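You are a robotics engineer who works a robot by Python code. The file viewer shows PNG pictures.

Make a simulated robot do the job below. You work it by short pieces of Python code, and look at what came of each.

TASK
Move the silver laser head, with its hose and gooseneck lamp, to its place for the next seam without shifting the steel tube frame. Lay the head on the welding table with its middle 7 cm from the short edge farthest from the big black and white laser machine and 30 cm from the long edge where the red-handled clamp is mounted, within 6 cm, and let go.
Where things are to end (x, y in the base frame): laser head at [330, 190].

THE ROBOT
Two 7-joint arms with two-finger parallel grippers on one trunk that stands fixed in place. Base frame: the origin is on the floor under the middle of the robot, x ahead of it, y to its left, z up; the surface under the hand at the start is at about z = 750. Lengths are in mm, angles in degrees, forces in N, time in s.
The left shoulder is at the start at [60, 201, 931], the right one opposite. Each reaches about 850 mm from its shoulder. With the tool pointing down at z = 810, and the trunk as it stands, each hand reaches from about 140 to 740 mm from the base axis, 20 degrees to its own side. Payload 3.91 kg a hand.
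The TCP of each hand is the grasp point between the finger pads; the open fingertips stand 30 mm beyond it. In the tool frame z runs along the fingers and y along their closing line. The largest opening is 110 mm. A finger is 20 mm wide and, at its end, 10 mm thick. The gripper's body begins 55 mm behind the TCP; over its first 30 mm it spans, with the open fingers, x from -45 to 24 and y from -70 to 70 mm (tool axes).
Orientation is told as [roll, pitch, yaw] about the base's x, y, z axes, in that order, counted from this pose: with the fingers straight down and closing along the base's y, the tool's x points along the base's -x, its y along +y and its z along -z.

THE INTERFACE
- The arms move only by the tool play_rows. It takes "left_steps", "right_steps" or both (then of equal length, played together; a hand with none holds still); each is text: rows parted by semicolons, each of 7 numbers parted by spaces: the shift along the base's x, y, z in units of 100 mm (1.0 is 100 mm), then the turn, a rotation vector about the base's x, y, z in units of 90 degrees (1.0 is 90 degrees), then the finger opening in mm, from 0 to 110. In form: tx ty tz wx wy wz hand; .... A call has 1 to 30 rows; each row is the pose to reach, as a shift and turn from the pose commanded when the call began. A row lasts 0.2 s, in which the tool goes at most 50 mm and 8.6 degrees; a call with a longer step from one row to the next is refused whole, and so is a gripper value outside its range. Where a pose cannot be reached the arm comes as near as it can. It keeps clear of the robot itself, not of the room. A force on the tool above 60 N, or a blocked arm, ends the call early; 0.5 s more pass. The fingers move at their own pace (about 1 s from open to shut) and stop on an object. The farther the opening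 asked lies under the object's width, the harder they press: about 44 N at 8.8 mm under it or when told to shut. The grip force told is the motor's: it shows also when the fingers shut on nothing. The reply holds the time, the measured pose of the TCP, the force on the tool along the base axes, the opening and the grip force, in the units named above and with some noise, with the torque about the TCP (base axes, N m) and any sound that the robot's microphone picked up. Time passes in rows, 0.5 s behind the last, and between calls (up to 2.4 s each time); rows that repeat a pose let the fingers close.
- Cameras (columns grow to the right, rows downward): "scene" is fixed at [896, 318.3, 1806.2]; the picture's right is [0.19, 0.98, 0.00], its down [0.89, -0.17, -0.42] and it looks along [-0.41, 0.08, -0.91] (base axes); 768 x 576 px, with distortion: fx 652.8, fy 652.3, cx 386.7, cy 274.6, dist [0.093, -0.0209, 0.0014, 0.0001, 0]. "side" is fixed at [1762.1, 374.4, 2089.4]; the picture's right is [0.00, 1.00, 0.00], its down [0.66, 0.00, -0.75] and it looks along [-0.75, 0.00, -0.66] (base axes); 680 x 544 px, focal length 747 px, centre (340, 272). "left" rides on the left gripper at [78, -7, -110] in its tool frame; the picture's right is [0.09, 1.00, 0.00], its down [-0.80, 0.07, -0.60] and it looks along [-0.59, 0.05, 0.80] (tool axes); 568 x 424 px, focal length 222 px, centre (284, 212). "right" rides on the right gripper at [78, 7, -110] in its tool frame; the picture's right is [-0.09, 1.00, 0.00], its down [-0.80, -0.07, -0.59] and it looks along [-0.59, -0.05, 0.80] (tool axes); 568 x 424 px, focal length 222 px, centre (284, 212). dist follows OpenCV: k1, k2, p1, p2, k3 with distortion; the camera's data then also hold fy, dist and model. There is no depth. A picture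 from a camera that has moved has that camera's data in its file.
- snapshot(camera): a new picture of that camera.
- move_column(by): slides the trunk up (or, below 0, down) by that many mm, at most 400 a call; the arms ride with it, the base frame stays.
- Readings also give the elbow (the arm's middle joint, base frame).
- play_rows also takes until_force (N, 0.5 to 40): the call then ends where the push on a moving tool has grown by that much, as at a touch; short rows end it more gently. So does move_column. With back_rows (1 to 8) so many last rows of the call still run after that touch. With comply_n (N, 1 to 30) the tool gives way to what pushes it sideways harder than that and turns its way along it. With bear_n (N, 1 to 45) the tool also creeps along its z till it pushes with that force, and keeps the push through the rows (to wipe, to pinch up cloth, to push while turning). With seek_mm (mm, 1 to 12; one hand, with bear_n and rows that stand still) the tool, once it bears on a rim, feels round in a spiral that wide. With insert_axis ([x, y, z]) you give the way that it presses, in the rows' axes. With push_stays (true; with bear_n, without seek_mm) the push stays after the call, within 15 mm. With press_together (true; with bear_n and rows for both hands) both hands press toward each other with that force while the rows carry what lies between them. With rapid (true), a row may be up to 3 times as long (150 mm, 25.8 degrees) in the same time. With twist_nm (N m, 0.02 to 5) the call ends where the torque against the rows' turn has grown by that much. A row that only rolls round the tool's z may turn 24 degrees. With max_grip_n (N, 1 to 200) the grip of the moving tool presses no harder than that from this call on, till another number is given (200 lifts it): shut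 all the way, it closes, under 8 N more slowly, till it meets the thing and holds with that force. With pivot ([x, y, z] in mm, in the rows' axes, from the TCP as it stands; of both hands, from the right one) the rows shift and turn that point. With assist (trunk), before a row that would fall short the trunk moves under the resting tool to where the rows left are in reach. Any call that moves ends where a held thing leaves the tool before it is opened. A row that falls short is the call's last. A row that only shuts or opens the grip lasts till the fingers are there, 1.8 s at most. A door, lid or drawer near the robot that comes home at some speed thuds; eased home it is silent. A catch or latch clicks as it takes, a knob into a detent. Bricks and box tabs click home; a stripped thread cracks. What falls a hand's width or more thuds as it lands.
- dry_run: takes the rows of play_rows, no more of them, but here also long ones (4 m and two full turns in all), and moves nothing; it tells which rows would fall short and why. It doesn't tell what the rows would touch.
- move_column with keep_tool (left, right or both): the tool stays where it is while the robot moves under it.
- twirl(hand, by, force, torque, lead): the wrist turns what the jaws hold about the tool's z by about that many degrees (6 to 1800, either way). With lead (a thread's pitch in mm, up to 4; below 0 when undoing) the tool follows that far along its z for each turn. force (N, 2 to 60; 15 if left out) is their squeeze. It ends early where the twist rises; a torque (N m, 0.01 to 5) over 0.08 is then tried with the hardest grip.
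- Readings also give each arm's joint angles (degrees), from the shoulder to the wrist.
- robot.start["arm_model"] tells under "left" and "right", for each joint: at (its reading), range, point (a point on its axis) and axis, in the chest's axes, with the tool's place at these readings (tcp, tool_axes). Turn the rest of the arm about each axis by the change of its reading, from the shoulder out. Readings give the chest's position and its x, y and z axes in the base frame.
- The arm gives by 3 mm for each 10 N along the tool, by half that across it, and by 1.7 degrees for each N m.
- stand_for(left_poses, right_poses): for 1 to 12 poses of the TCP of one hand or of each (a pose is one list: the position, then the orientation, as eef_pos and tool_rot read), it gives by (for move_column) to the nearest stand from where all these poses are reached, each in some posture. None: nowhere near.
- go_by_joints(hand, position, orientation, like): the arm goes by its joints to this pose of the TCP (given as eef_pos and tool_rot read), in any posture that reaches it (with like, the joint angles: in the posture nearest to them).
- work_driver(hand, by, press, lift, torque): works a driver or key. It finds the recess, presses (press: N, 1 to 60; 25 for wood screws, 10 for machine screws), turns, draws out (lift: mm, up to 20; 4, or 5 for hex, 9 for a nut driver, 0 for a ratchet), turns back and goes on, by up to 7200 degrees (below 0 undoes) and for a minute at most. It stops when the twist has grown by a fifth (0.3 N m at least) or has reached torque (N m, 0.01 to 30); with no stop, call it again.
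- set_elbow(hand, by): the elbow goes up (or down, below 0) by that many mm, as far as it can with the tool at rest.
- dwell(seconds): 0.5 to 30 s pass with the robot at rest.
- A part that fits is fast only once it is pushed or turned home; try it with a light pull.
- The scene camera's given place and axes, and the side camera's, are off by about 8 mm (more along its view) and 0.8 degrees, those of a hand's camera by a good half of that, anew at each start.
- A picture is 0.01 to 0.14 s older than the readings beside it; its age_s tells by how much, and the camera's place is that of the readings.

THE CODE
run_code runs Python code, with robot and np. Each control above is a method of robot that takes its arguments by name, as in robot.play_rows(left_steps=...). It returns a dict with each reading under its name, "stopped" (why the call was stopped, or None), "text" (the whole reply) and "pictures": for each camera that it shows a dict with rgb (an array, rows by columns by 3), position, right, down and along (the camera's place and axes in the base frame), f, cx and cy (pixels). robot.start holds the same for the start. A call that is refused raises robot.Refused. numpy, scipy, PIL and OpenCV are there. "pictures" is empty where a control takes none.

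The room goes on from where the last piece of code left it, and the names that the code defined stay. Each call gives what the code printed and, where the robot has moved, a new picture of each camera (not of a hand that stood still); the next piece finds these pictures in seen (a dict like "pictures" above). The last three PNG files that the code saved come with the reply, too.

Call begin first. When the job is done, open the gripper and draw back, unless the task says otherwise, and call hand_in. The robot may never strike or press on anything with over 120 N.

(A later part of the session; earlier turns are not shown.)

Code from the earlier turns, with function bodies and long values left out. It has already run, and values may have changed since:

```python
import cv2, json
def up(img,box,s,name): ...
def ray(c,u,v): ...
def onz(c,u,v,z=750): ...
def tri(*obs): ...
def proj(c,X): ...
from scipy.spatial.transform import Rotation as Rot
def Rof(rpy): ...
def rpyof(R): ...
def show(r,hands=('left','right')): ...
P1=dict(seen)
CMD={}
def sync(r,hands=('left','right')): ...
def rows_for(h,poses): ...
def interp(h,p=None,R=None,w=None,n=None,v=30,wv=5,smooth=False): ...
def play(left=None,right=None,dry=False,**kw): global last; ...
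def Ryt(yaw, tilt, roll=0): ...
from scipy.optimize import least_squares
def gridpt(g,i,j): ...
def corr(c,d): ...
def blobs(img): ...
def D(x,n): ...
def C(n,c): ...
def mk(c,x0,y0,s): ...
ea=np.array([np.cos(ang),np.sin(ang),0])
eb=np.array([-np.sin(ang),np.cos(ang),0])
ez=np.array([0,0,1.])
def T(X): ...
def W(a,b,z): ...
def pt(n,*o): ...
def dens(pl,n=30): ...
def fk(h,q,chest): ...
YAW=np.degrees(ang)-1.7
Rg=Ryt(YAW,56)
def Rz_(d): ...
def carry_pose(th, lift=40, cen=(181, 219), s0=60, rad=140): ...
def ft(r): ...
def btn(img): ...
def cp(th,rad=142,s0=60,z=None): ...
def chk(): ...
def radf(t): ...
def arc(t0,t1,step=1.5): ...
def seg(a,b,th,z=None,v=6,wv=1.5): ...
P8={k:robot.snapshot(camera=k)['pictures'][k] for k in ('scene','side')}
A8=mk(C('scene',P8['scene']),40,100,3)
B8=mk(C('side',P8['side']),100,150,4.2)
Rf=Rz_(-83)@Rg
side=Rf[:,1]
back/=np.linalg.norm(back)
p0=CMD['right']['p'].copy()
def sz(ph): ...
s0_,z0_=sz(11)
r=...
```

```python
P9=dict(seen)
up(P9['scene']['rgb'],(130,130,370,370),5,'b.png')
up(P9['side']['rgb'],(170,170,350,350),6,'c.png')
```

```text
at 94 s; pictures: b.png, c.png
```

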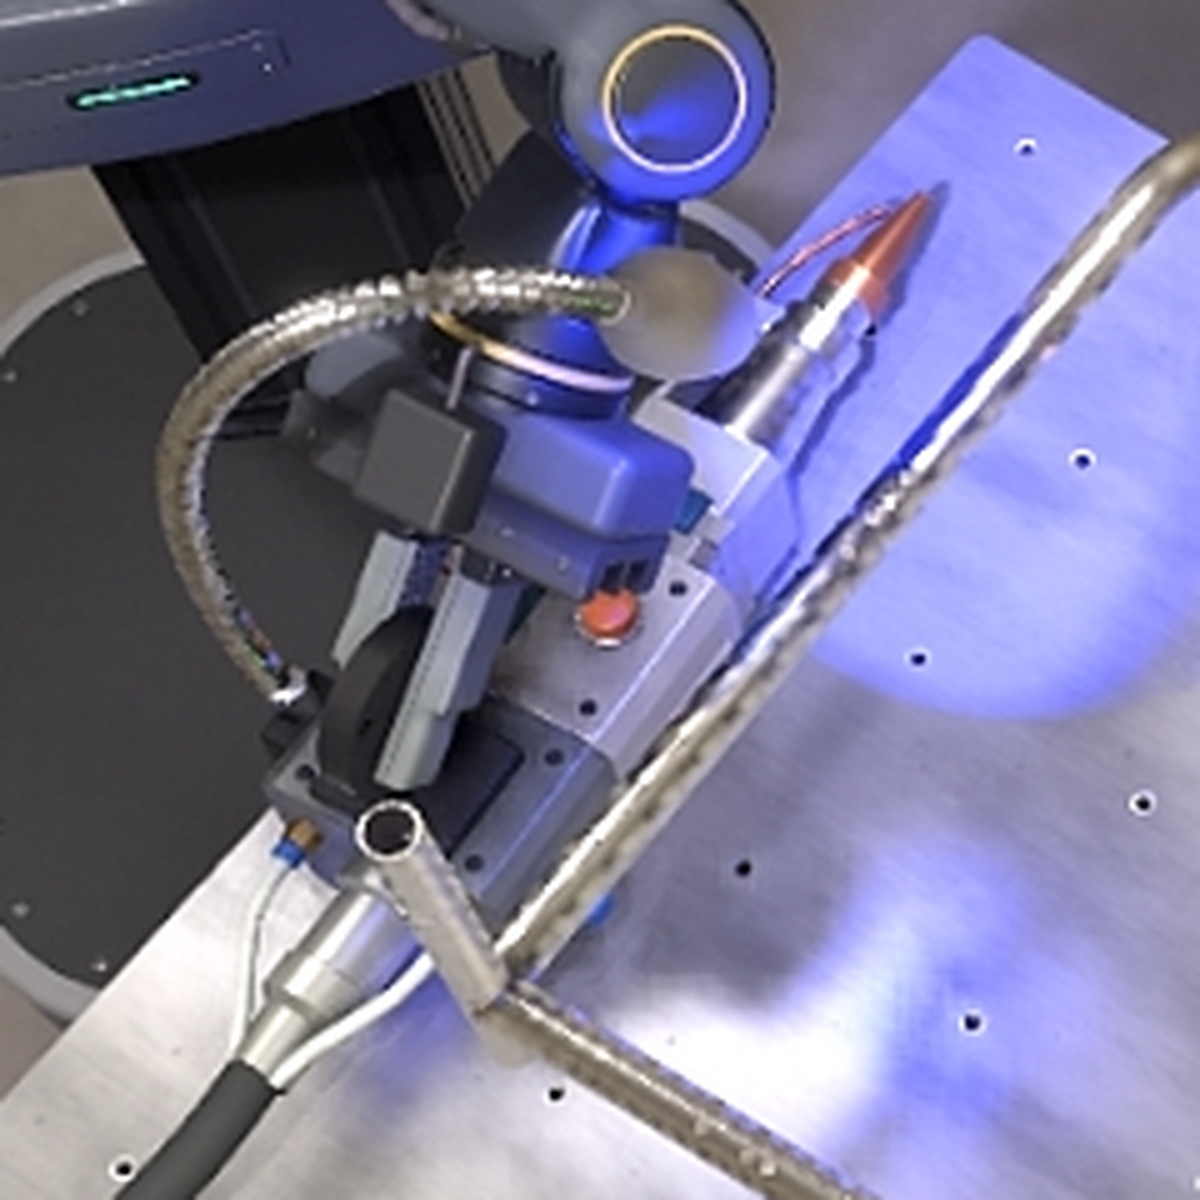

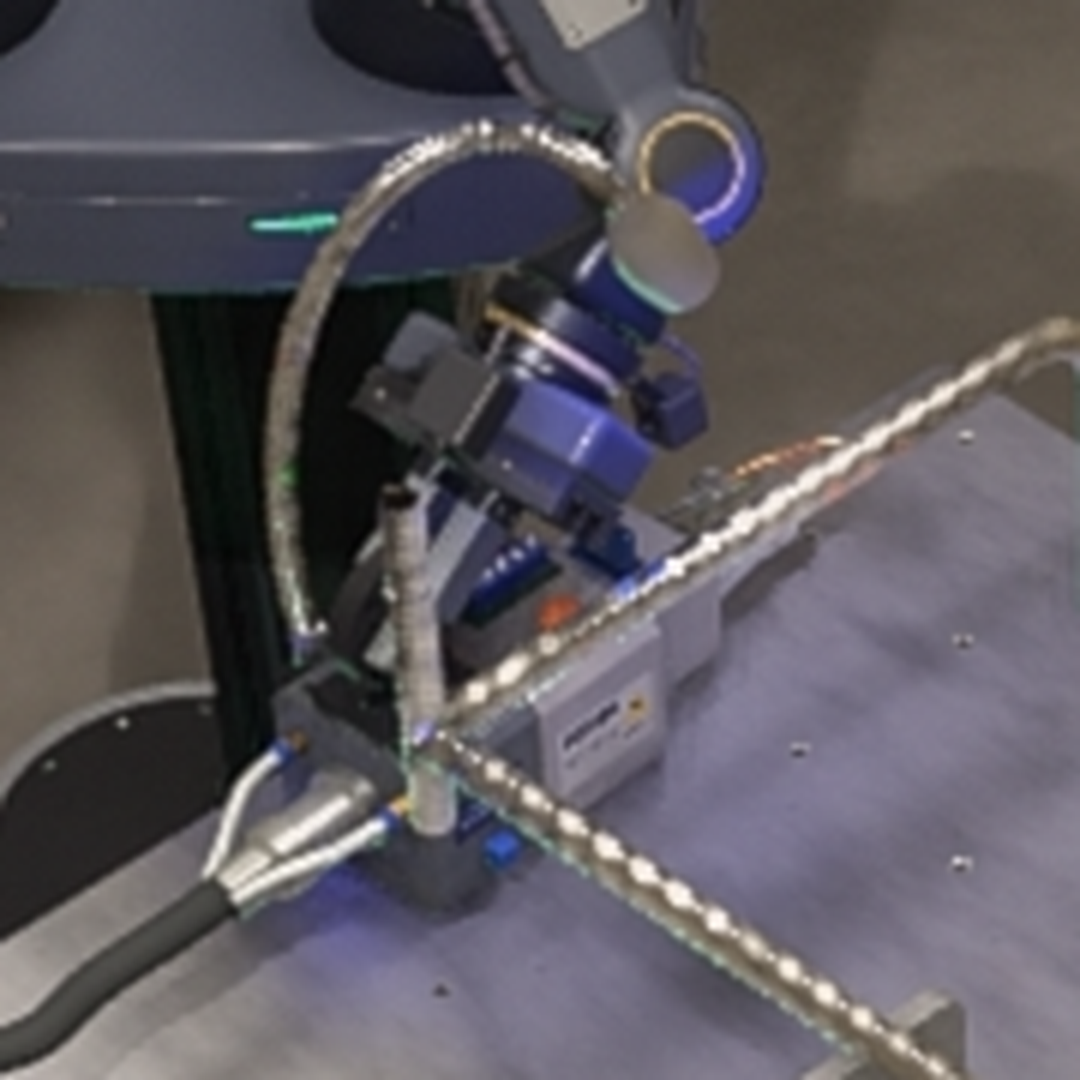

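```python
A9=mk(C('scene',P9['scene']),130,130,5); B9=mk(C('side',P9['side']),170,170,6)
FE={'noz':(83.2,93.5,792.6),'btn':(304,105.1,838),'root':(486,79.4,793),'FR':(284.8,118.5,830.2),'RR':(337.2,116.8,830.4),'bFR':(357.7,116.2,830),'bRR':(400.7,114.8,830),'bRL':(398.8,48.8,830.2),'goose':(377.5,26.7,829)}
def fitpose(obs,x0):
    c0=W(298,86,790)
    def tf(x,X): return Rz_(x[3])@Rot.from_rotvec(np.radians(x[4]*eb+x[5]*ea)).as_matrix()@(X-c0)+x[:3]
    f=lambda x:np.concatenate([proj(c,tf(x,W(*FE[k])))-np.array([u,v]) for k,(c,u,v) in obs])
    s=least_squares(f,x0,loss='soft_l1'); x=s.x
    print('mid',x[:3].round(1),T(x[:3]),'yaw,pitch,roll',x[3:].round(1),'res',abs(f(x)).max().round(1))
    for nm,a in (('overall',285),('blocks',315),('com',345),('no connector',246)):
        X=tf(x,W(a,86,790)); print('  ',nm,X.round(0),'dist',np.linalg.norm(X[:2]-[330,190]).round(0))
    return x
ob=[('noz',A9(926,192)),('btn',A9(608,612)),('root',A9(258,1075)),('FR',A9(678,588)),('RR',A9(588,707)),('bFR',A9(554,758)),('bRR',A9(473,863)),('bRL',A9(304,773)),('goose',A9(290,692)),('btn',B9(558,610)),('root',B9(222,896)),('goose',B9(308,638))]
xh=fitpose(ob,np.r_[330,190,790,-83,0,0])
print('post1',T(tri(A9(390,828),B9(400,494))[0]))
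```

```text
mid [346.3 177.2 793.6] [ 68.7 360.3 793.6] yaw,pitch,roll [-82.5  -1.8   0.2] res 1.6
   overall [336. 185. 793.] dist 8.0
   blocks [360. 167. 794.] dist 38.0
   com [383. 149. 795.] dist 68.0
   no connector [305. 209. 792.] dist 31.0
post1 [ 182.2  217.6 1045.3]
at 94 s; pictures: none, as the robot has not moved
```

```python
p1=CMD['right']['p'].copy(); print(T(p1))
r=play(right=interp('right',p1+12*ez-5*back,Rf,n=5)); chk()
r=play(right=interp('right',p1+13*ez-27*back+2*ea,Rf,v=3),until_force=10); chk()
```

```text
[ 74.2 285.1 879.8]
t 95.6 tab [ 73.7 290.5 890.7] rot [0.0, -56.5, -39.4] F(back,right,z) [  2.6  -0.5 -22.5] M [ 0.09 -0.63  0.25] w 12.0 g 44.2 None
   btn (np.float64(306.8), np.float64(26.8), 50, 850) q [-74.7, 83.9, -18.4, 80.7, 131.8, -64.4, -41.3] elb [-130.3  437.3 1256.6]
t 98.3 tab [ 73.  311.7 893.2] rot [-0.1, -56.4, -39.7] F(back,right,z) [  4.   -0.2 -17.9] M [ 0.01 -0.58  0.2 ] w 12.0 g 44.1 None
   btn (np.float64(304.3), np.float64(23.0), 46, 664) q [-77.1, 84.6, -18.6, 78.8, 134.9, -66.3, -42.6] elb [-136.9  448.5 1251.1]
at 98 s; pictures: scene, right, side
```

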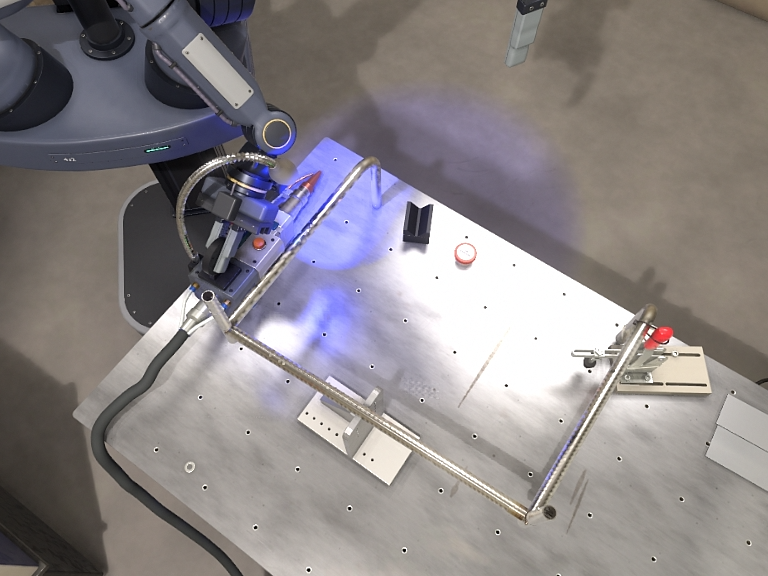

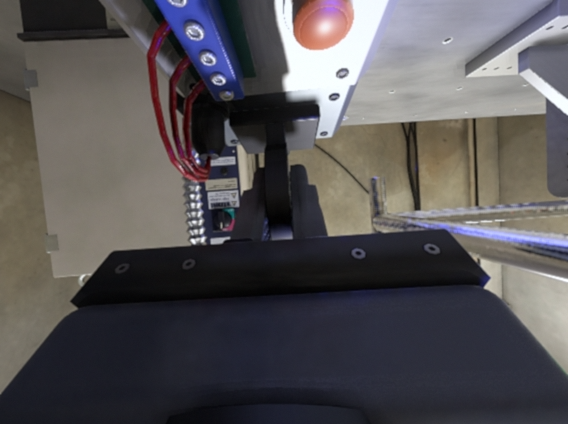

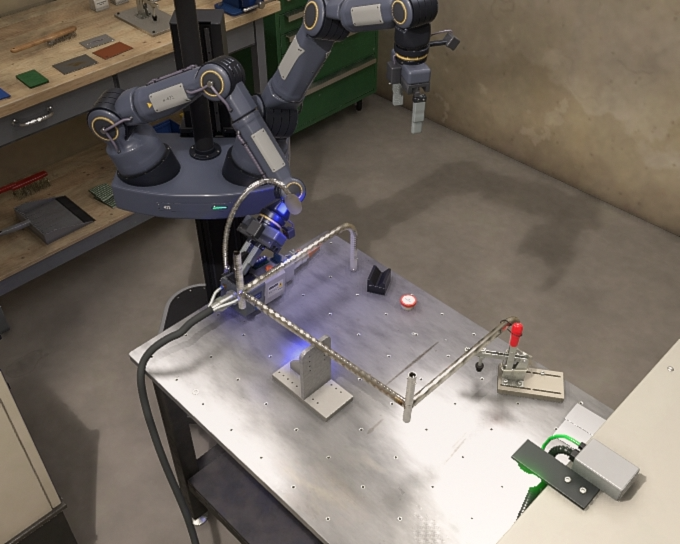

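```python
r=play(right=seg(73,312,83,z=915,v=4)); chk()
r=play(right=seg(72,326,83,z=915,v=3),until_force=10); chk()
r=play(right=seg(72,326,83,z=897,v=3),until_force=10); chk()
```

```text
t 100.4 tab [ 72.8 313.4 913.7] rot [0.0, -56.3, -39.6] F(back,right,z) [  2.6  -0.7 -24.8] M [ 0.12 -0.49  0.21] w 12.0 g 43.9 None
   btn (np.float64(303.0), np.float64(19.8), 41, 540) q [-77.2, 81.5, -18.2, 80.1, 134.5, -67.3, -43.7] elb [-145.3  447.4 1264.9]
t 102.4 tab [ 71.4 326.2 913.4] rot [0.0, -56.4, -39.6] F(back,right,z) [  3.   -0.1 -24.8] M [ 0.11 -0.54  0.25] w 12.1 g 44.2 None
   btn (np.float64(302.5), np.float64(18.2), 39, 480) q [-78.1, 82.1, -17.3, 78.9, 135.1, -69.0, -43.5] elb [-147.   452.8 1264.2]
t 104.6 tab [ 71.8 327.7 896.6] rot [-0.1, -55.8, -39.5] F(back,right,z) [  1.9   1.5 -18.6] M [ 0.01 -0.32  0.2 ] w 12.0 g 43.8 None
   btn (np.float64(302.0), np.float64(16.9), 37, 442) q [-77.5, 84.0, -16.7, 78.1, 134.9, -68.1, -42.4] elb [-141.4  452.2 1255.1]
at 105 s; pictures: scene, right, side
```

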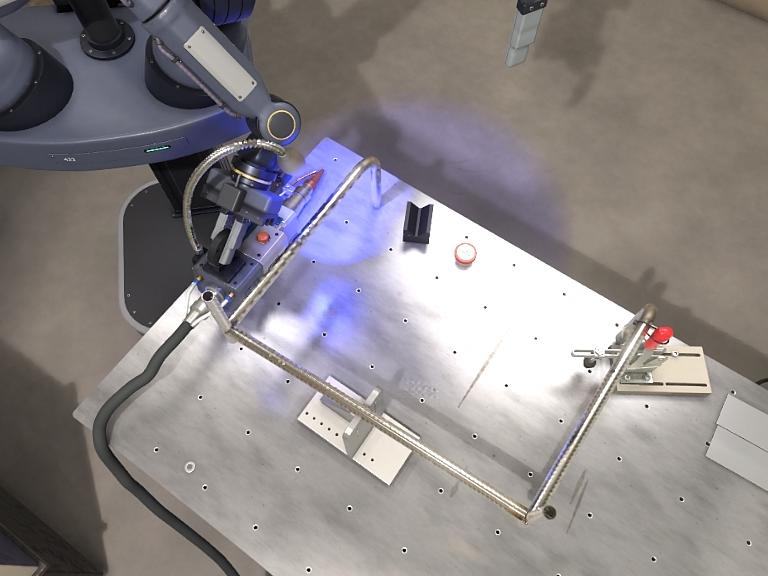

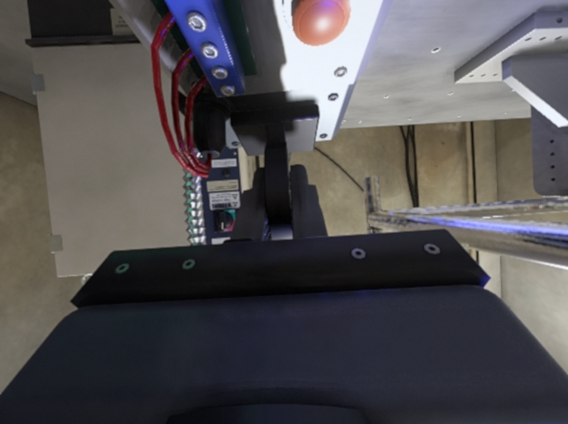

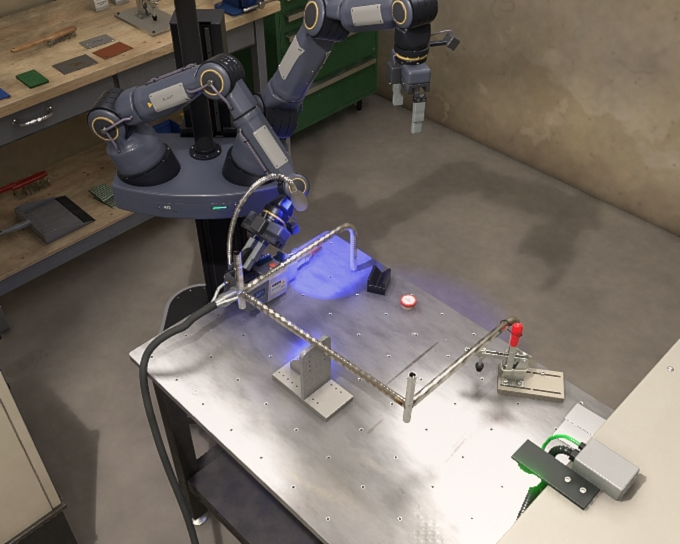

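```python
p0=CMD['right']['p'].copy()
for k in range(1,9):
    r=play(right=interp('right',p0+back*3.3*k-ez*2.7*k,Rf,n=3)); r=chk()
    if r['right_force'][2]>4 or abs(np.array(r['right_force'])@back)>15: break
P9={k:robot.snapshot(camera=k)['pictures'][k] for k in ('scene','side')}
up(P9['scene']['rgb'],(130,130,370,370),5,'b.png')
up(P9['side']['rgb'],(170,170,350,350),6,'c.png')
```

```text
t 106.0 tab [ 72.4 325.3 895.5] rot [0.0, -55.1, -39.4] F(back,right,z) [  1.2  -1.3 -12.2] M [0.03 0.17 0.31] w 12.0 g 44.2 None
   btn (np.float64(302.2), np.float64(17.5), 37, 469) q [-77.0, 83.7, -16.5, 78.3, 134.8, -67.4, -42.6] elb [-136.1  449.6 1255.4]
t 107.4 tab [ 71.5 321.4 894.8] rot [0.0, -54.1, -39.6] F(back,right,z) [ 0.3  2.8 -7.6] M [0.05 0.63 0.2 ] w 12.0 g 44.2 None
   btn (np.float64(302.3), np.float64(18.0), 39, 505) q [-76.4, 83.3, -16.4, 78.8, 134.8, -66.7, -42.6] elb [-138.1  446.3 1259.6]
t 108.9 tab [ 72.  317.3 893.2] rot [0.0, -54.1, -39.4] F(back,right,z) [ 3.4  0.7 -0.9] M [0.07 0.72 0.24] w 12.0 g 43.7 None
   btn (np.float64(303.5), np.float64(20.8), 42, 642) q [-75.9, 83.4, -16.5, 78.9, 134.4, -66.2, -42.5] elb [-134.5  443.3 1257.1]
t 110.3 tab [ 72.8 314.7 889.9] rot [0.0, -54.2, -39.4] F(back,right,z) [3.2 0.3 1.2] M [0.04 0.69 0.26] w 12.1 g 43.8 None
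   btn (np.float64(305.2), np.float64(23.4), 45, 769) q [-75.6, 83.6, -16.7, 79.0, 134.1, -65.8, -42.4] elb [-135.4  442.9 1253.2]
t 111.7 tab [ 72.5 311.  889.1] rot [0.0, -54.3, -39.4] F(back,right,z) [3.8 0.8 3. ] M [-0.    0.71  0.25] w 12.1 g 44.3 None
   btn (np.float64(308.8), np.float64(27.0), 47, 934) q [-75.3, 83.8, -16.8, 79.1, 133.8, -65.4, -42.2] elb [-134.1  442.6 1255.8]
t 113.3 tab [ 75.2 307.5 887.2] rot [0.0, -54.4, -39.5] F(back,right,z) [5.9 0.1 3.5] M [0.01 0.72 0.24] w 12.1 g 43.9 None
   btn (np.float64(317.0), np.float64(27.8), 50, 1278) q [-74.9, 84.1, -16.9, 79.1, 133.4, -65.0, -42.1] elb [-131.7  439.8 1255.3]
t 114.8 tab [ 74.5 305.7 884. ] rot [0.0, -54.4, -39.4] F(back,right,z) [5.5 1.3 3.9] M [-0.02  0.71  0.3 ] w 11.6 g 44.0 None
   btn (np.float64(319.1), np.float64(27.6), 52, 1484) q [-74.7, 84.3, -17.0, 79.3, 133.1, -64.5, -41.9] elb [-128.3  439.8 1253.4]
t 116.2 tab [ 73.6 302.3 881.8] rot [0.0, -54.4, -39.6] F(back,right,z) [2.8 0.7 4.7] M [-0.    0.66  0.25] w 12.0 g 44.5 None
   btn (np.float64(322.7), np.float64(28.9), 55, 1686) q [-74.3, 84.6, -17.2, 79.3, 132.8, -64.2, -41.7] elb [-127.7  435.9 1251.5]
at 116 s; pictures: scene, right, side, b.png, c.png
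```

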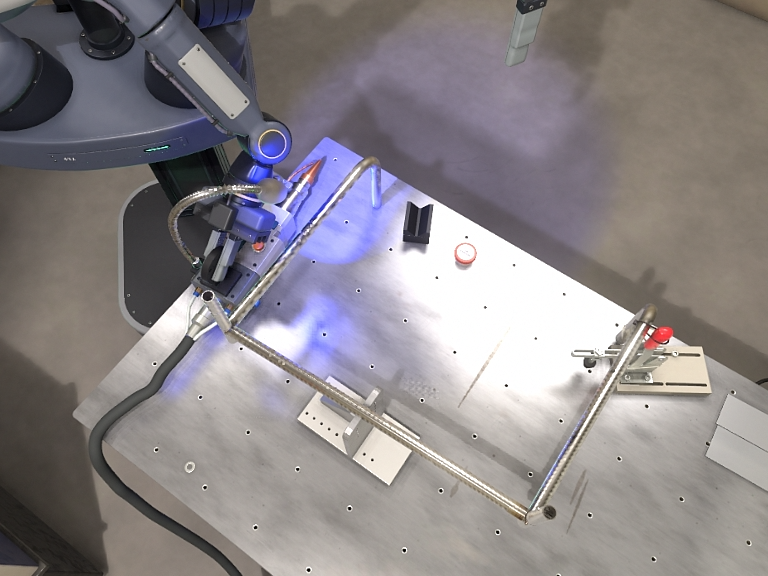

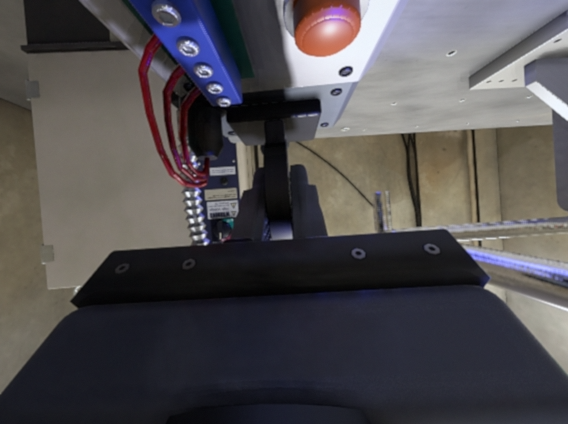

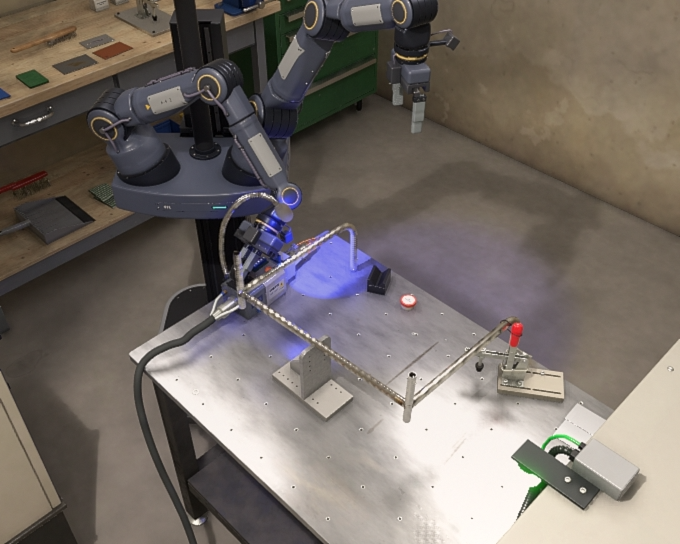

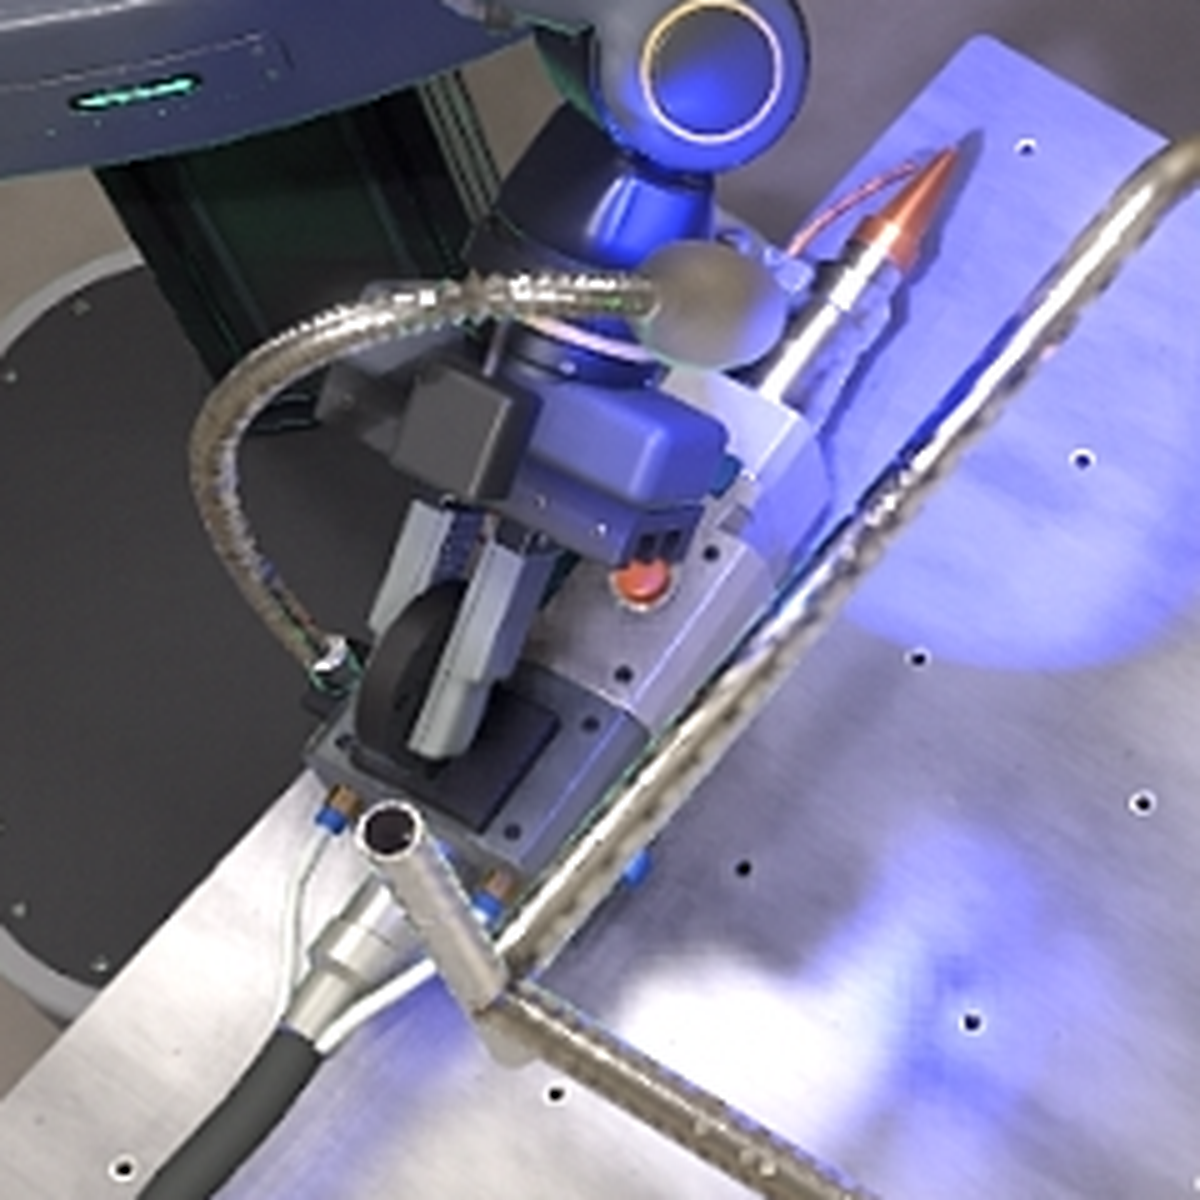

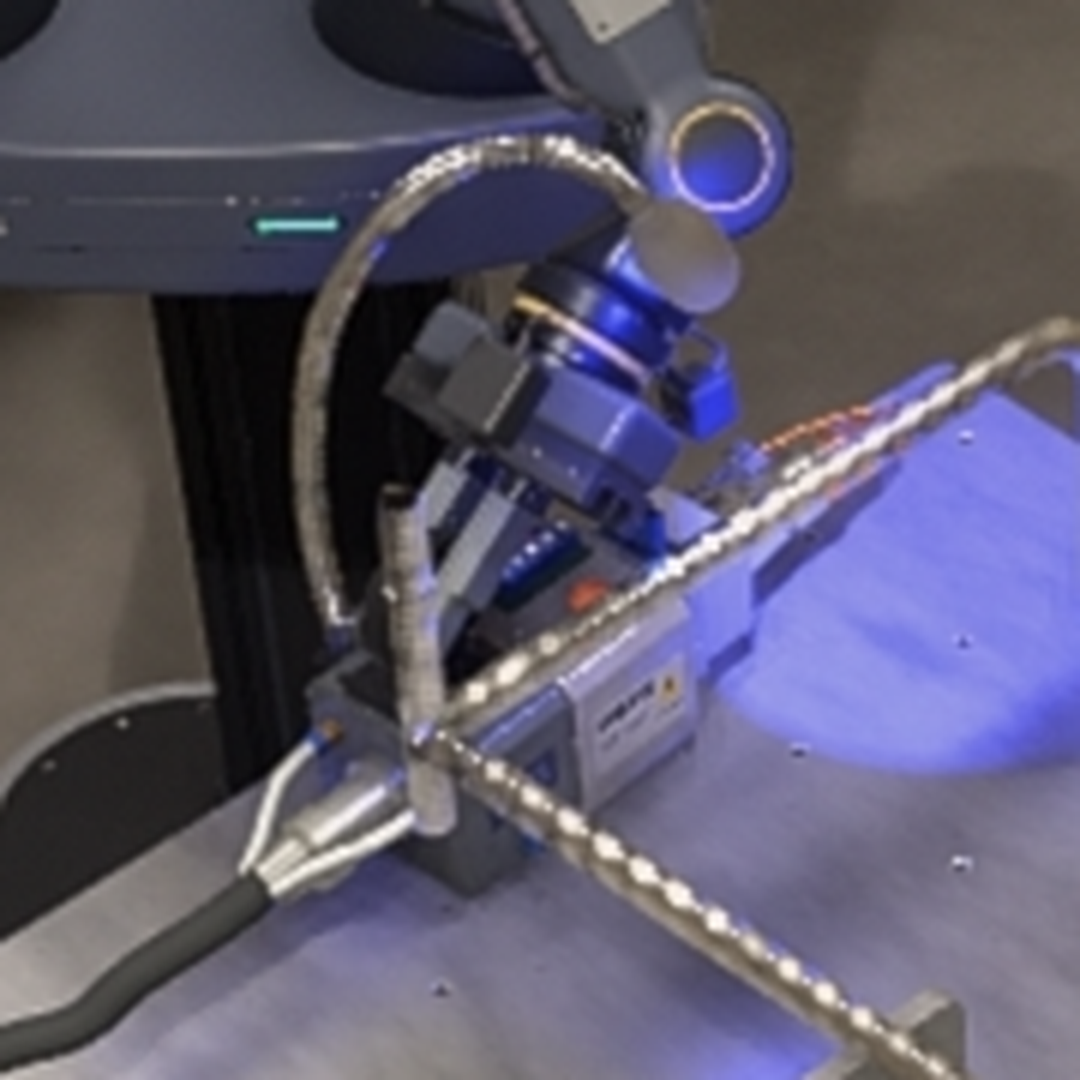

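```python
A9=mk(C('scene',P9['scene']),130,130,5); B9=mk(C('side',P9['side']),170,170,6)
ob=[('noz',A9(953,148)),('btn',A9(642,578)),('root',A9(300,1041)),('FR',A9(711,552)),('RR',A9(624,674)),('bFR',A9(590,723)),('bRR',A9(512,831)),('bRL',A9(343,742)),('goose',A9(330,658)),('btn',B9(588,596)),('root',B9(260,885)),('goose',B9(340,630))]
xh=fitpose(ob,xh)
if np.linalg.norm(xh[:2]-[330,190])<15 and abs(xh[4])<2.5:
    r=play(right=interp('right',CMD['right']['p']+2*ez,Rf,n=2)); ft(r)
    r=play(right=interp('right',w=34,n=1)); r=robot.dwell(seconds=1.5); ft(r)
```

```text
mid [333.  189.9 791.7] [ 68.1 378.6 791.7] yaw,pitch,roll [-82.5   0.2  -0.2] res 1.5
   overall [323. 198. 792.] dist 11.0
   blocks [346. 179. 792.] dist 19.0
   com [370. 161. 792.] dist 49.0
   no connector [292. 222. 792.] dist 50.0
t 116.8 tab [ 73.6 302.3 881.8] rot [0.0, -54.4, -39.6] F(back,right,z) [ 3.1  1.6 -0.1] M [-0.    0.6   0.18] w 12.0 g 44.1 None
t 120.3 tab [ 73.7 303.  883.1] rot [-0.8, -54.5, -39.0] F(back,right,z) [ 0.4  0.3 -0.5] M [-0.01  0.01 -0.03] w 34.0 g 0.1 None
at 120 s; pictures: scene, right, side
```

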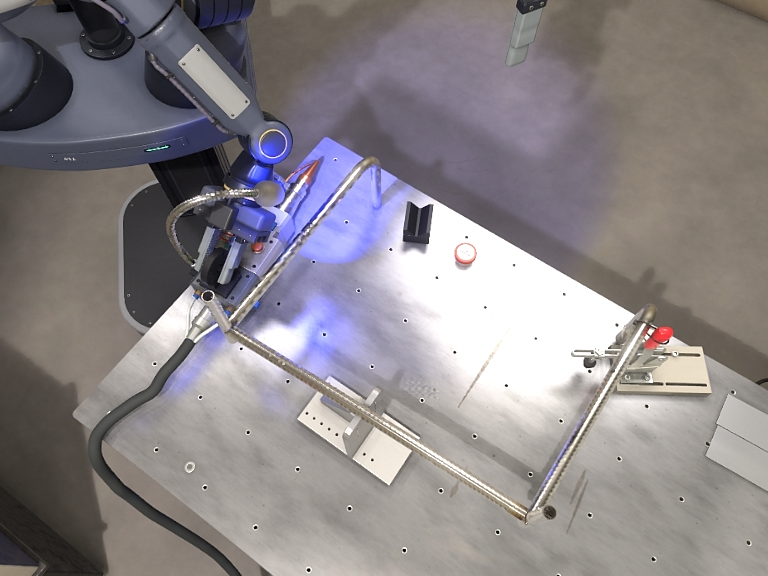

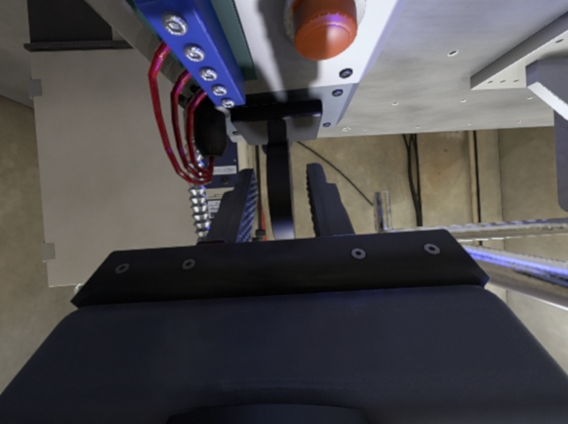

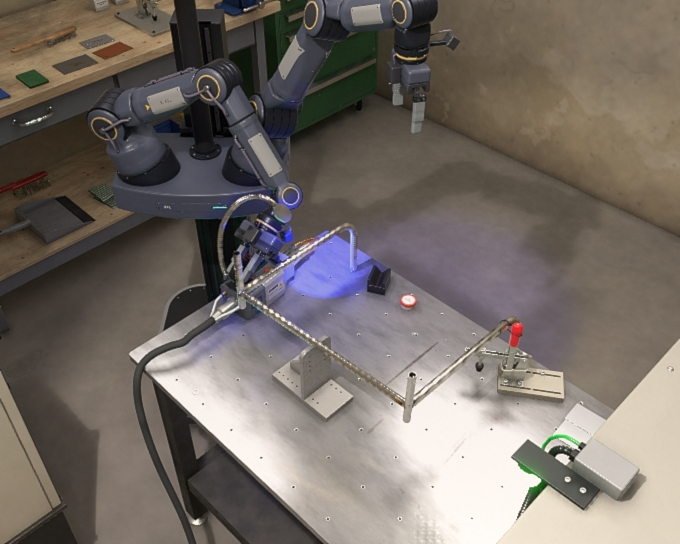

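```python
def headtf(X,x=None):
    x=xh if x is None else x
    return Rz_(x[3])@(np.array(X)-W(298,86,790))+x[:3]
def caps(pl,r,n=8): return [(p,r) for i in range(len(pl)-1) for p in np.linspace(pl[i],pl[i+1],n)]
goose=[headtf(W(*p)) for p in [(377,27,829),(385,27,925),(392,39,985),(389,60,1023),(389,80,1063),(387,103,1099),(381,124,1120),(350,160,1120),(327,164,1090)]]
OBS={'goose':caps(goose,7),'lamp':caps([headtf(W(320,165,1075)),headtf(W(300,167,1040))],23),
     'frame':caps([W(181,219,875),W(181,219,1045)],10)+caps([W(181,219,922),W(180,580,922),W(181,586,750)],10,25),
     'head':caps([headtf(W(400,82,790)),headtf(W(285,86,790))],52)+caps([headtf(W(250,88,800)),headtf(W(240,88,800))],38)+caps([headtf(W(220,89,792)),headtf(W(90,93,792))],20)}
def clear(p,R,w=34):
    out={}
    for k,L in OBS.items():
        P=np.array([a for a,b in L]); rr=np.array([b for a,b in L]); q=(P-p)@R
        def box(lo,hi): return np.linalg.norm(np.maximum(0,np.maximum(np.array(lo)-q,q-np.array(hi))),axis=1)
        d=np.min([box([-10,-w/2-14,-55],[10,w/2+14,30]),box([-28,-70,-112],[28,70,-55]),box([-47,-18,-92],[0,18,-55]),box([0,0,-205],[0,0,-160])-58,np.linalg.norm(q-[78,7,-110],axis=1)-25],axis=0)-rr
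        out[k]=int(d.min())
    return out
pc=CMD['right']['p'].copy(); Rc=CMD['right']['R']; yaw0=YAW-83
w1=pc-85*Rc[:,2]
def fromwrist(wr,yaw,tilt):
    R=Ryt(yaw,tilt); return np.array(wr)+205*R[:,2],R
wr1=w1-205*Rc[:,2]; print(wr1)
WP=[(pc,Rc),(w1,Rc),fromwrist(wr1+[10,-10,70],yaw0-12,45),fromwrist([235,230,1230],yaw0-15,30),fromwrist([260,100,1360],yaw0,15),fromwrist([330,-60,1420],-15,5),fromwrist([360,-200,1420],0,0)]
for (pa,Ra),(pb,Rb) in zip(WP[:-1],WP[1:]):
    rv=Rot.from_matrix(Rb@Ra.T).as_rotvec()
    for s in (0.33,0.66,1): print((pa+(pb-pa)*s).round(0),clear(pa+(pb-pa)*s,Rot.from_rotvec(rv*s).as_matrix()@Ra))
    print()
print(play(right=[(p,R,34) for p,R in WP[1:]],dry=True)['text'])
```

```text
[ 208.38900258  292.28209669 1039.56594201]
[375. 153. 893.] {'goose': 16, 'lamp': 44, 'frame': 33, 'head': 24}
[357. 168. 909.] {'goose': 26, 'lamp': 41, 'frame': 36, 'head': 40}
[339. 184. 925.] {'goose': 47, 'lamp': 41, 'frame': 40, 'head': 56}

[329. 179. 938.] {'goose': 51, 'lamp': 28, 'frame': 51, 'head': 68}
[319. 174. 951.] {'goose': 58, 'lamp': 21, 'frame': 66, 'head': 80}
[308. 168. 965.] {'goose': 63, 'lamp': 20, 'frame': 82, 'head': 92}

[303. 161. 994.] {'goose': 58, 'lamp': 26, 'frame': 112, 'head': 121}
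[ 299.  154. 1023.] {'goose': 55, 'lamp': 37, 'frame': 140, 'head': 149}
[ 294.  146. 1052.] {'goose': 57, 'lamp': 50, 'frame': 162, 'head': 179}

[ 296.  120. 1089.] {'goose': 57, 'lamp': 77, 'frame': 185, 'head': 217}
[ 299.   93. 1125.] {'goose': 73, 'lamp': 114, 'frame': 196, 'head': 256}
[ 301.   66. 1162.] {'goose': 101, 'lamp': 153, 'frame': 215, 'head': 297}

[ 316.   23. 1180.] {'goose': 127, 'lamp': 189, 'frame': 229, 'head': 320}
[ 331.  -20. 1197.] {'goose': 161, 'lamp': 229, 'frame': 250, 'head': 346}
[ 347.  -65. 1216.] {'goose': 201, 'lamp': 273, 'frame': 277, 'head': 376}

[ 351. -109. 1216.] {'goose': 237, 'lamp': 315, 'frame': 307, 'head': 394}
[ 356. -154. 1215.] {'goose': 275, 'lamp': 355, 'frame': 340, 'head': 415}
[ 360. -200. 1215.] {'goose': 316, 'lamp': 393, 'frame': 376, 'head': 440}

every row is in reach
at 120 s; pictures: scene, side
```

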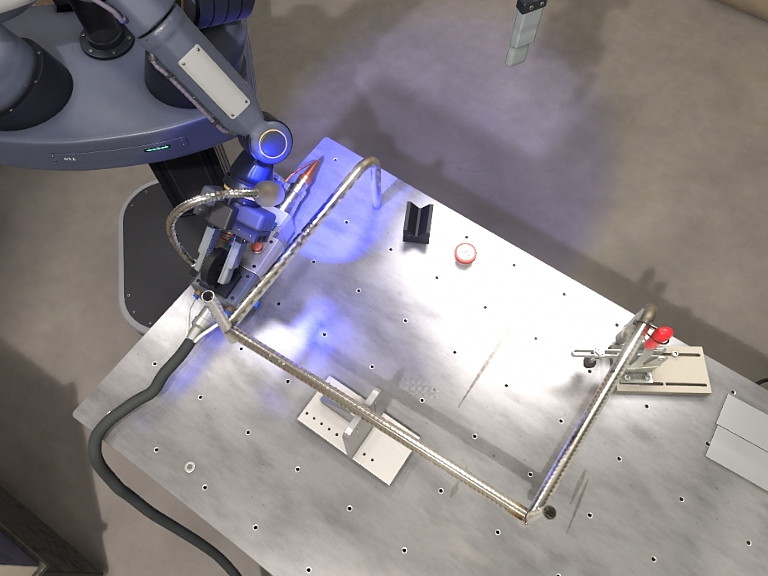

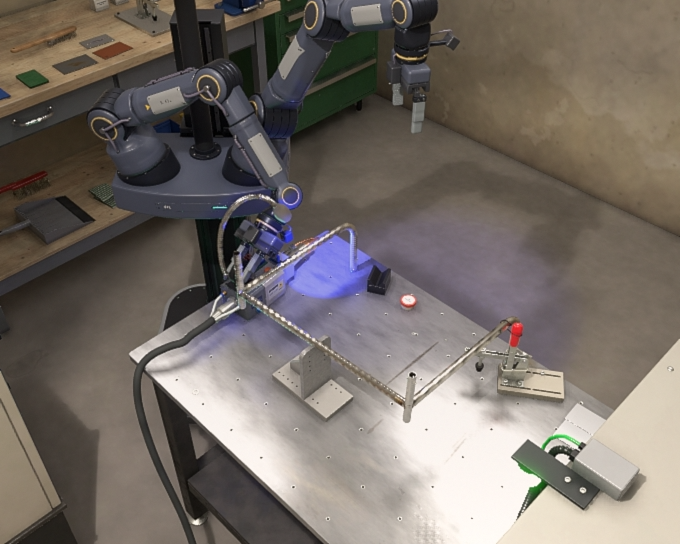

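```python
r=play(right=interp('right',w1,Rc,v=8),until_force=5); ft(r); show(r,('right',))
WP[2]=fromwrist(wr1+[0,-8,62],yaw0-15,46)
for (pa,Ra),(pb,Rb) in zip(WP[1:3],WP[2:4]):
    rv=Rot.from_matrix(Rb@Ra.T).as_rotvec()
    for s in (0.33,0.66,1): print((pa+(pb-pa)*s).round(0),clear(pa+(pb-pa)*s,Rot.from_rotvec(rv*s).as_matrix()@Ra))
print(play(right=[(p,R,34) for p,R in WP[2:]],dry=True)['text'])
```

```text
t 124.7 tab [ 67.4 372.2 923.1] rot [0.6, -55.9, -40.0] F(back,right,z) [-0.4 -1.  -0.4] M [ 0.04 -0.02 -0.01] w 34.0 g 0.1 None
t 124.7 stopped None chest [1.3, 1.6, 1108.6]
right pos [337.0, 184.8, 923.1] rot [0.6, -55.9, -40.0] F [-0.9, -0.5, -0.4] T [0.02, -0.04, -0.01] w 34.0 g 0.1 q [-76.5, 81.6, -7.3, 74.4, 130.8, -78.4, -40.4] elb [140.3, 85.3, 1264.8]
[324. 177. 936.] {'goose': 54, 'lamp': 32, 'frame': 53, 'head': 66}
[309. 171. 948.] {'goose': 62, 'lamp': 30, 'frame': 69, 'head': 76}
[293. 164. 959.] {'goose': 67, 'lamp': 34, 'frame': 87, 'head': 88}
[294. 158. 990.] {'goose': 65, 'lamp': 35, 'frame': 114, 'head': 118}
[ 294.  152. 1021.] {'goose': 60, 'lamp': 41, 'frame': 143, 'head': 148}
[ 294.  146. 1052.] {'goose': 57, 'lamp': 50, 'frame': 162, 'head': 179}
every row is in reach
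at 125 s; pictures: scene, right, side
```

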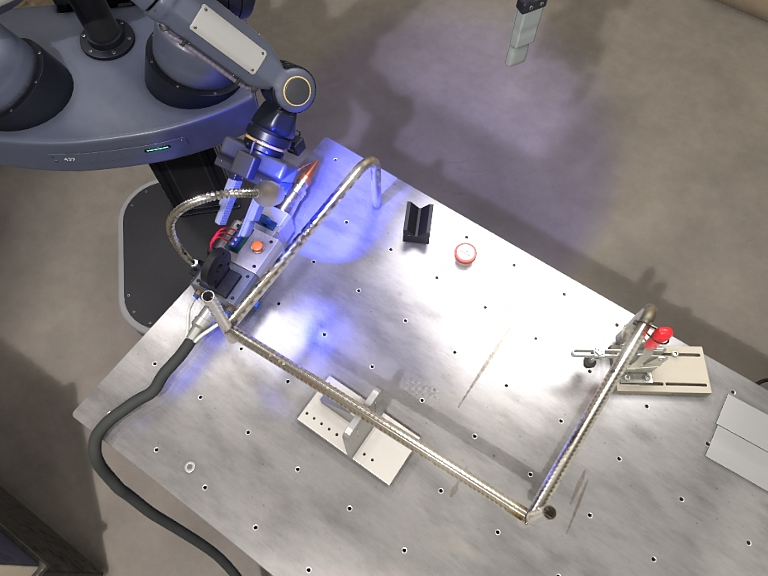

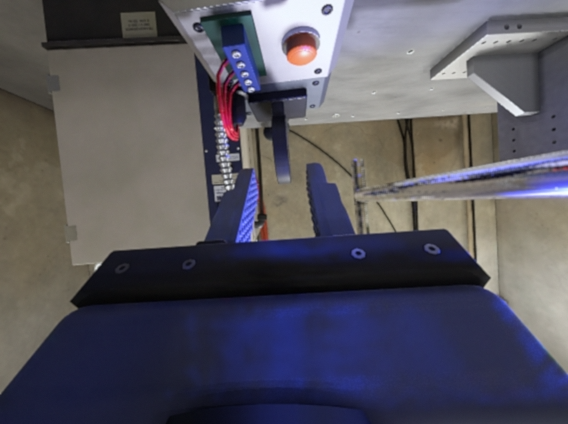

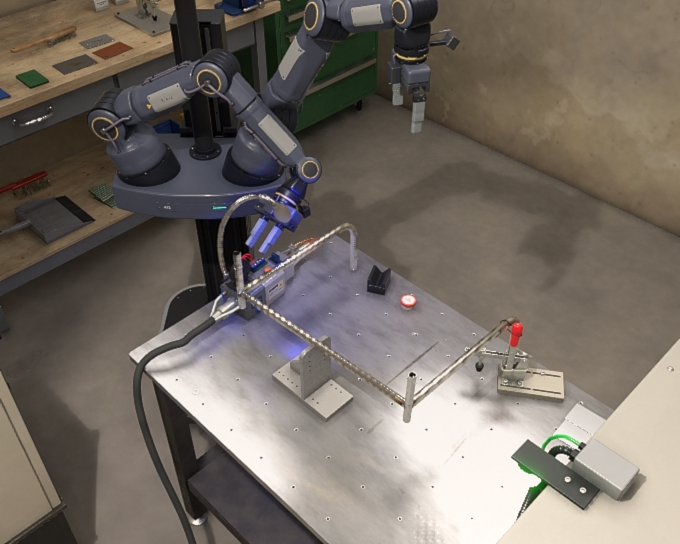

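```python
for p,R in WP[2:4]:
    r=play(right=interp('right',p,R,v=8,wv=2),until_force=5); show(r,('right',))
    if r['stopped']: break
```

```text
t 127.5 stopped None chest [1.2, 1.4, 1108.7]
right pos [290.0, 165.4, 957.4] rot [0.3, -46.1, -54.5] F [0.4, 0.6, -0.6] T [-0.01, 0.01, -0.01] w 34.0 g 0.1 q [-74.0, 72.9, -2.4, 78.2, 142.0, -83.6, -34.3] elb [149.9, 58.6, 1308.2]
t 131.8 stopped None chest [1.9, 2.1, 1108.9]
right pos [293.1, 148.3, 1051.6] rot [0.1, -30.4, -54.5] F [0.2, 0.2, -0.3] T [-0.01, 0.01, 0.01] w 34.0 g 0.1 q [-67.5, 53.7, 2.3, 85.2, 146.6, -81.6, -42.0] elb [165.3, -33.3, 1383.8]
at 132 s; pictures: scene, right, side
```

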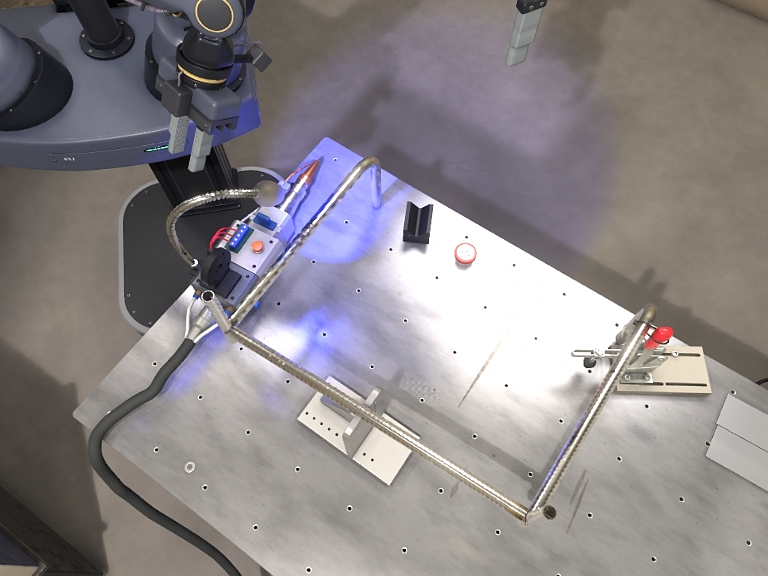

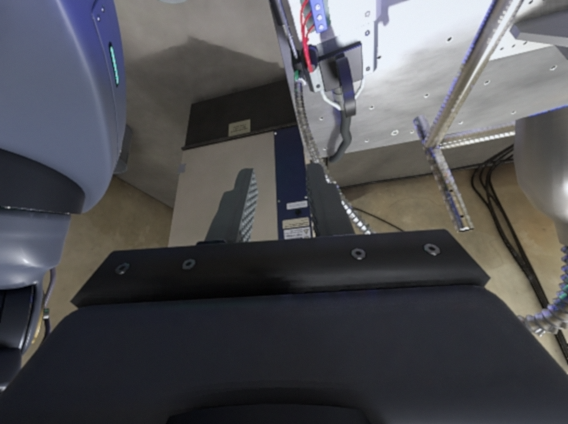

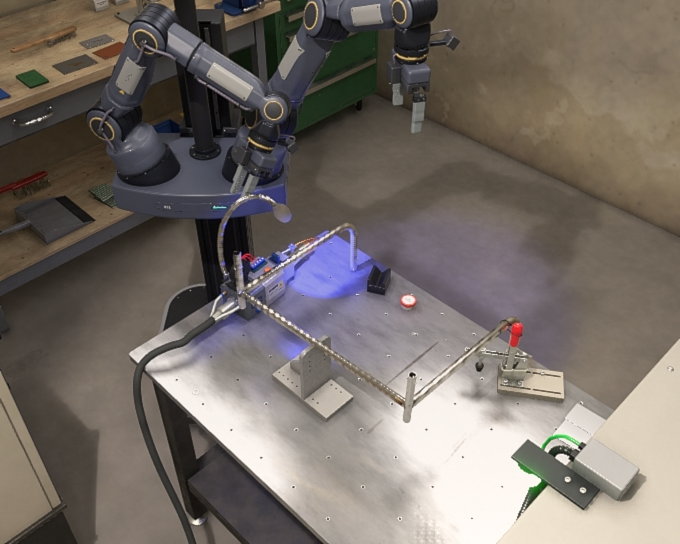

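```python
for p,R in WP[4:6]:
    r=play(right=interp('right',p,R,v=18,wv=3)); show(r,('right',))
    if r['stopped']: break
r=play(right=interp('right',w=110,n=1))
Pa=robot.snapshot(camera='scene')['pictures']['scene']
r=robot.dwell(seconds=6); show(r)
PF={k:robot.snapshot(camera=k)['pictures'][k] for k in ('scene','side')}
up(PF['scene']['rgb'],(130,130,370,370),5,'a.png')
bl=(0.5*PF['scene']['rgb']+0.5*P1['scene']['rgb']).astype(np.uint8); up(bl,(0,0,768,576),2,'b.png')
up(PF['side']['rgb'],(170,170,350,350),6,'c.png')
g=lambda im,b:cv2.cvtColor(im[b[1]:b[3],b[0]:b[2]],cv2.COLOR_RGB2GRAY).astype(np.float32)
def shift(a,b,c,h=12):
    t=g(a,(c[0]-h,c[1]-h,c[0]+h,c[1]+h)); s=g(b,(c[0]-h-8,c[1]-h-8,c[0]+h+8,c[1]+h+8))
    m=cv2.matchTemplate(s,t,cv2.TM_CCOEFF_NORMED); v,u=np.unravel_index(m.argmax(),m.shape); return int(u-8),int(v-8),round(float(m.max()),2)
for n,c,h in [('post1',(208,296),6),('post2',(545,513),14),('bend1',(370,163),10),('bend2',(650,315),12),('vblock',(418,222),22),('cap',(465,253),14),('plate',(362,420),22),('washer',(189,467),8),('clamp',(600,355),18)]:
    print(n,shift(P1['scene']['rgb'],PF['scene']['rgb'],c,h))
print('head over 6 s',shift(Pa['rgb'],PF['scene']['rgb'],(250,245),25))
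```

```text
t 133.8 stopped None chest [0.7, 0.9, 1108.6]
right pos [298.2, 68.0, 1161.8] rot [0.4, -15.5, -39.7] F [-0.4, -0.1, -0.7] T [-0.02, -0.03, -0.01] w 34.0 g 0.0 q [-55.3, 27.4, 9.2, 95.4, 151.9, -81.2, -67.9] elb [149.1, -183.9, 1433.5]
t 136.1 stopped None chest [0.9, 0.5, 1108.6]
right pos [345.8, -64.7, 1215.0] rot [0.1, -5.2, -14.9] F [0.0, -0.4, 0.6] T [-0.01, -0.04, -0.02] w 34.0 g 0.0 q [-33.8, 10.1, 9.4, 96.9, 159.3, -84.6, -118.8] elb [109.4, -288.0, 1432.9]
t 143.4 stopped None chest [0.8, 0.6, 1108.6]
left pos [378.4, 518.4, 1315.7] rot [0.2, -0.3, -75.0] F [0.0, 0.7, -0.3] T [0.0, 0.01, 0.0] w 110.1 g 0.1 q [27.0, 15.5, 1.0, 41.3, -19.4, 112.7, -110.2] elb [141.0, 350.4, 1400.9]
right pos [344.7, -64.3, 1214.9] rot [0.6, -5.0, -15.0] F [0.2, -0.3, 0.0] T [-0.01, 0.02, -0.01] w 109.6 g 0.1 q [-33.6, 9.9, 9.4, 97.0, 159.7, -84.5, -118.8] elb [105.9, -287.1, 1432.7]
post1 (0, 0, 0.79)
post2 (0, 0, 0.99)
bend1 (0, 0, 0.86)
bend2 (0, 0, 1.0)
vblock (0, 0, 1.0)
cap (0, 0, 1.0)
plate (0, 0, 0.93)
washer (0, 0, 0.82)
clamp (0, 0, 1.0)
head over 6 s (0, 0, 1.0)
at 143 s; pictures: scene, right, side, a.png, b.png, c.png
```

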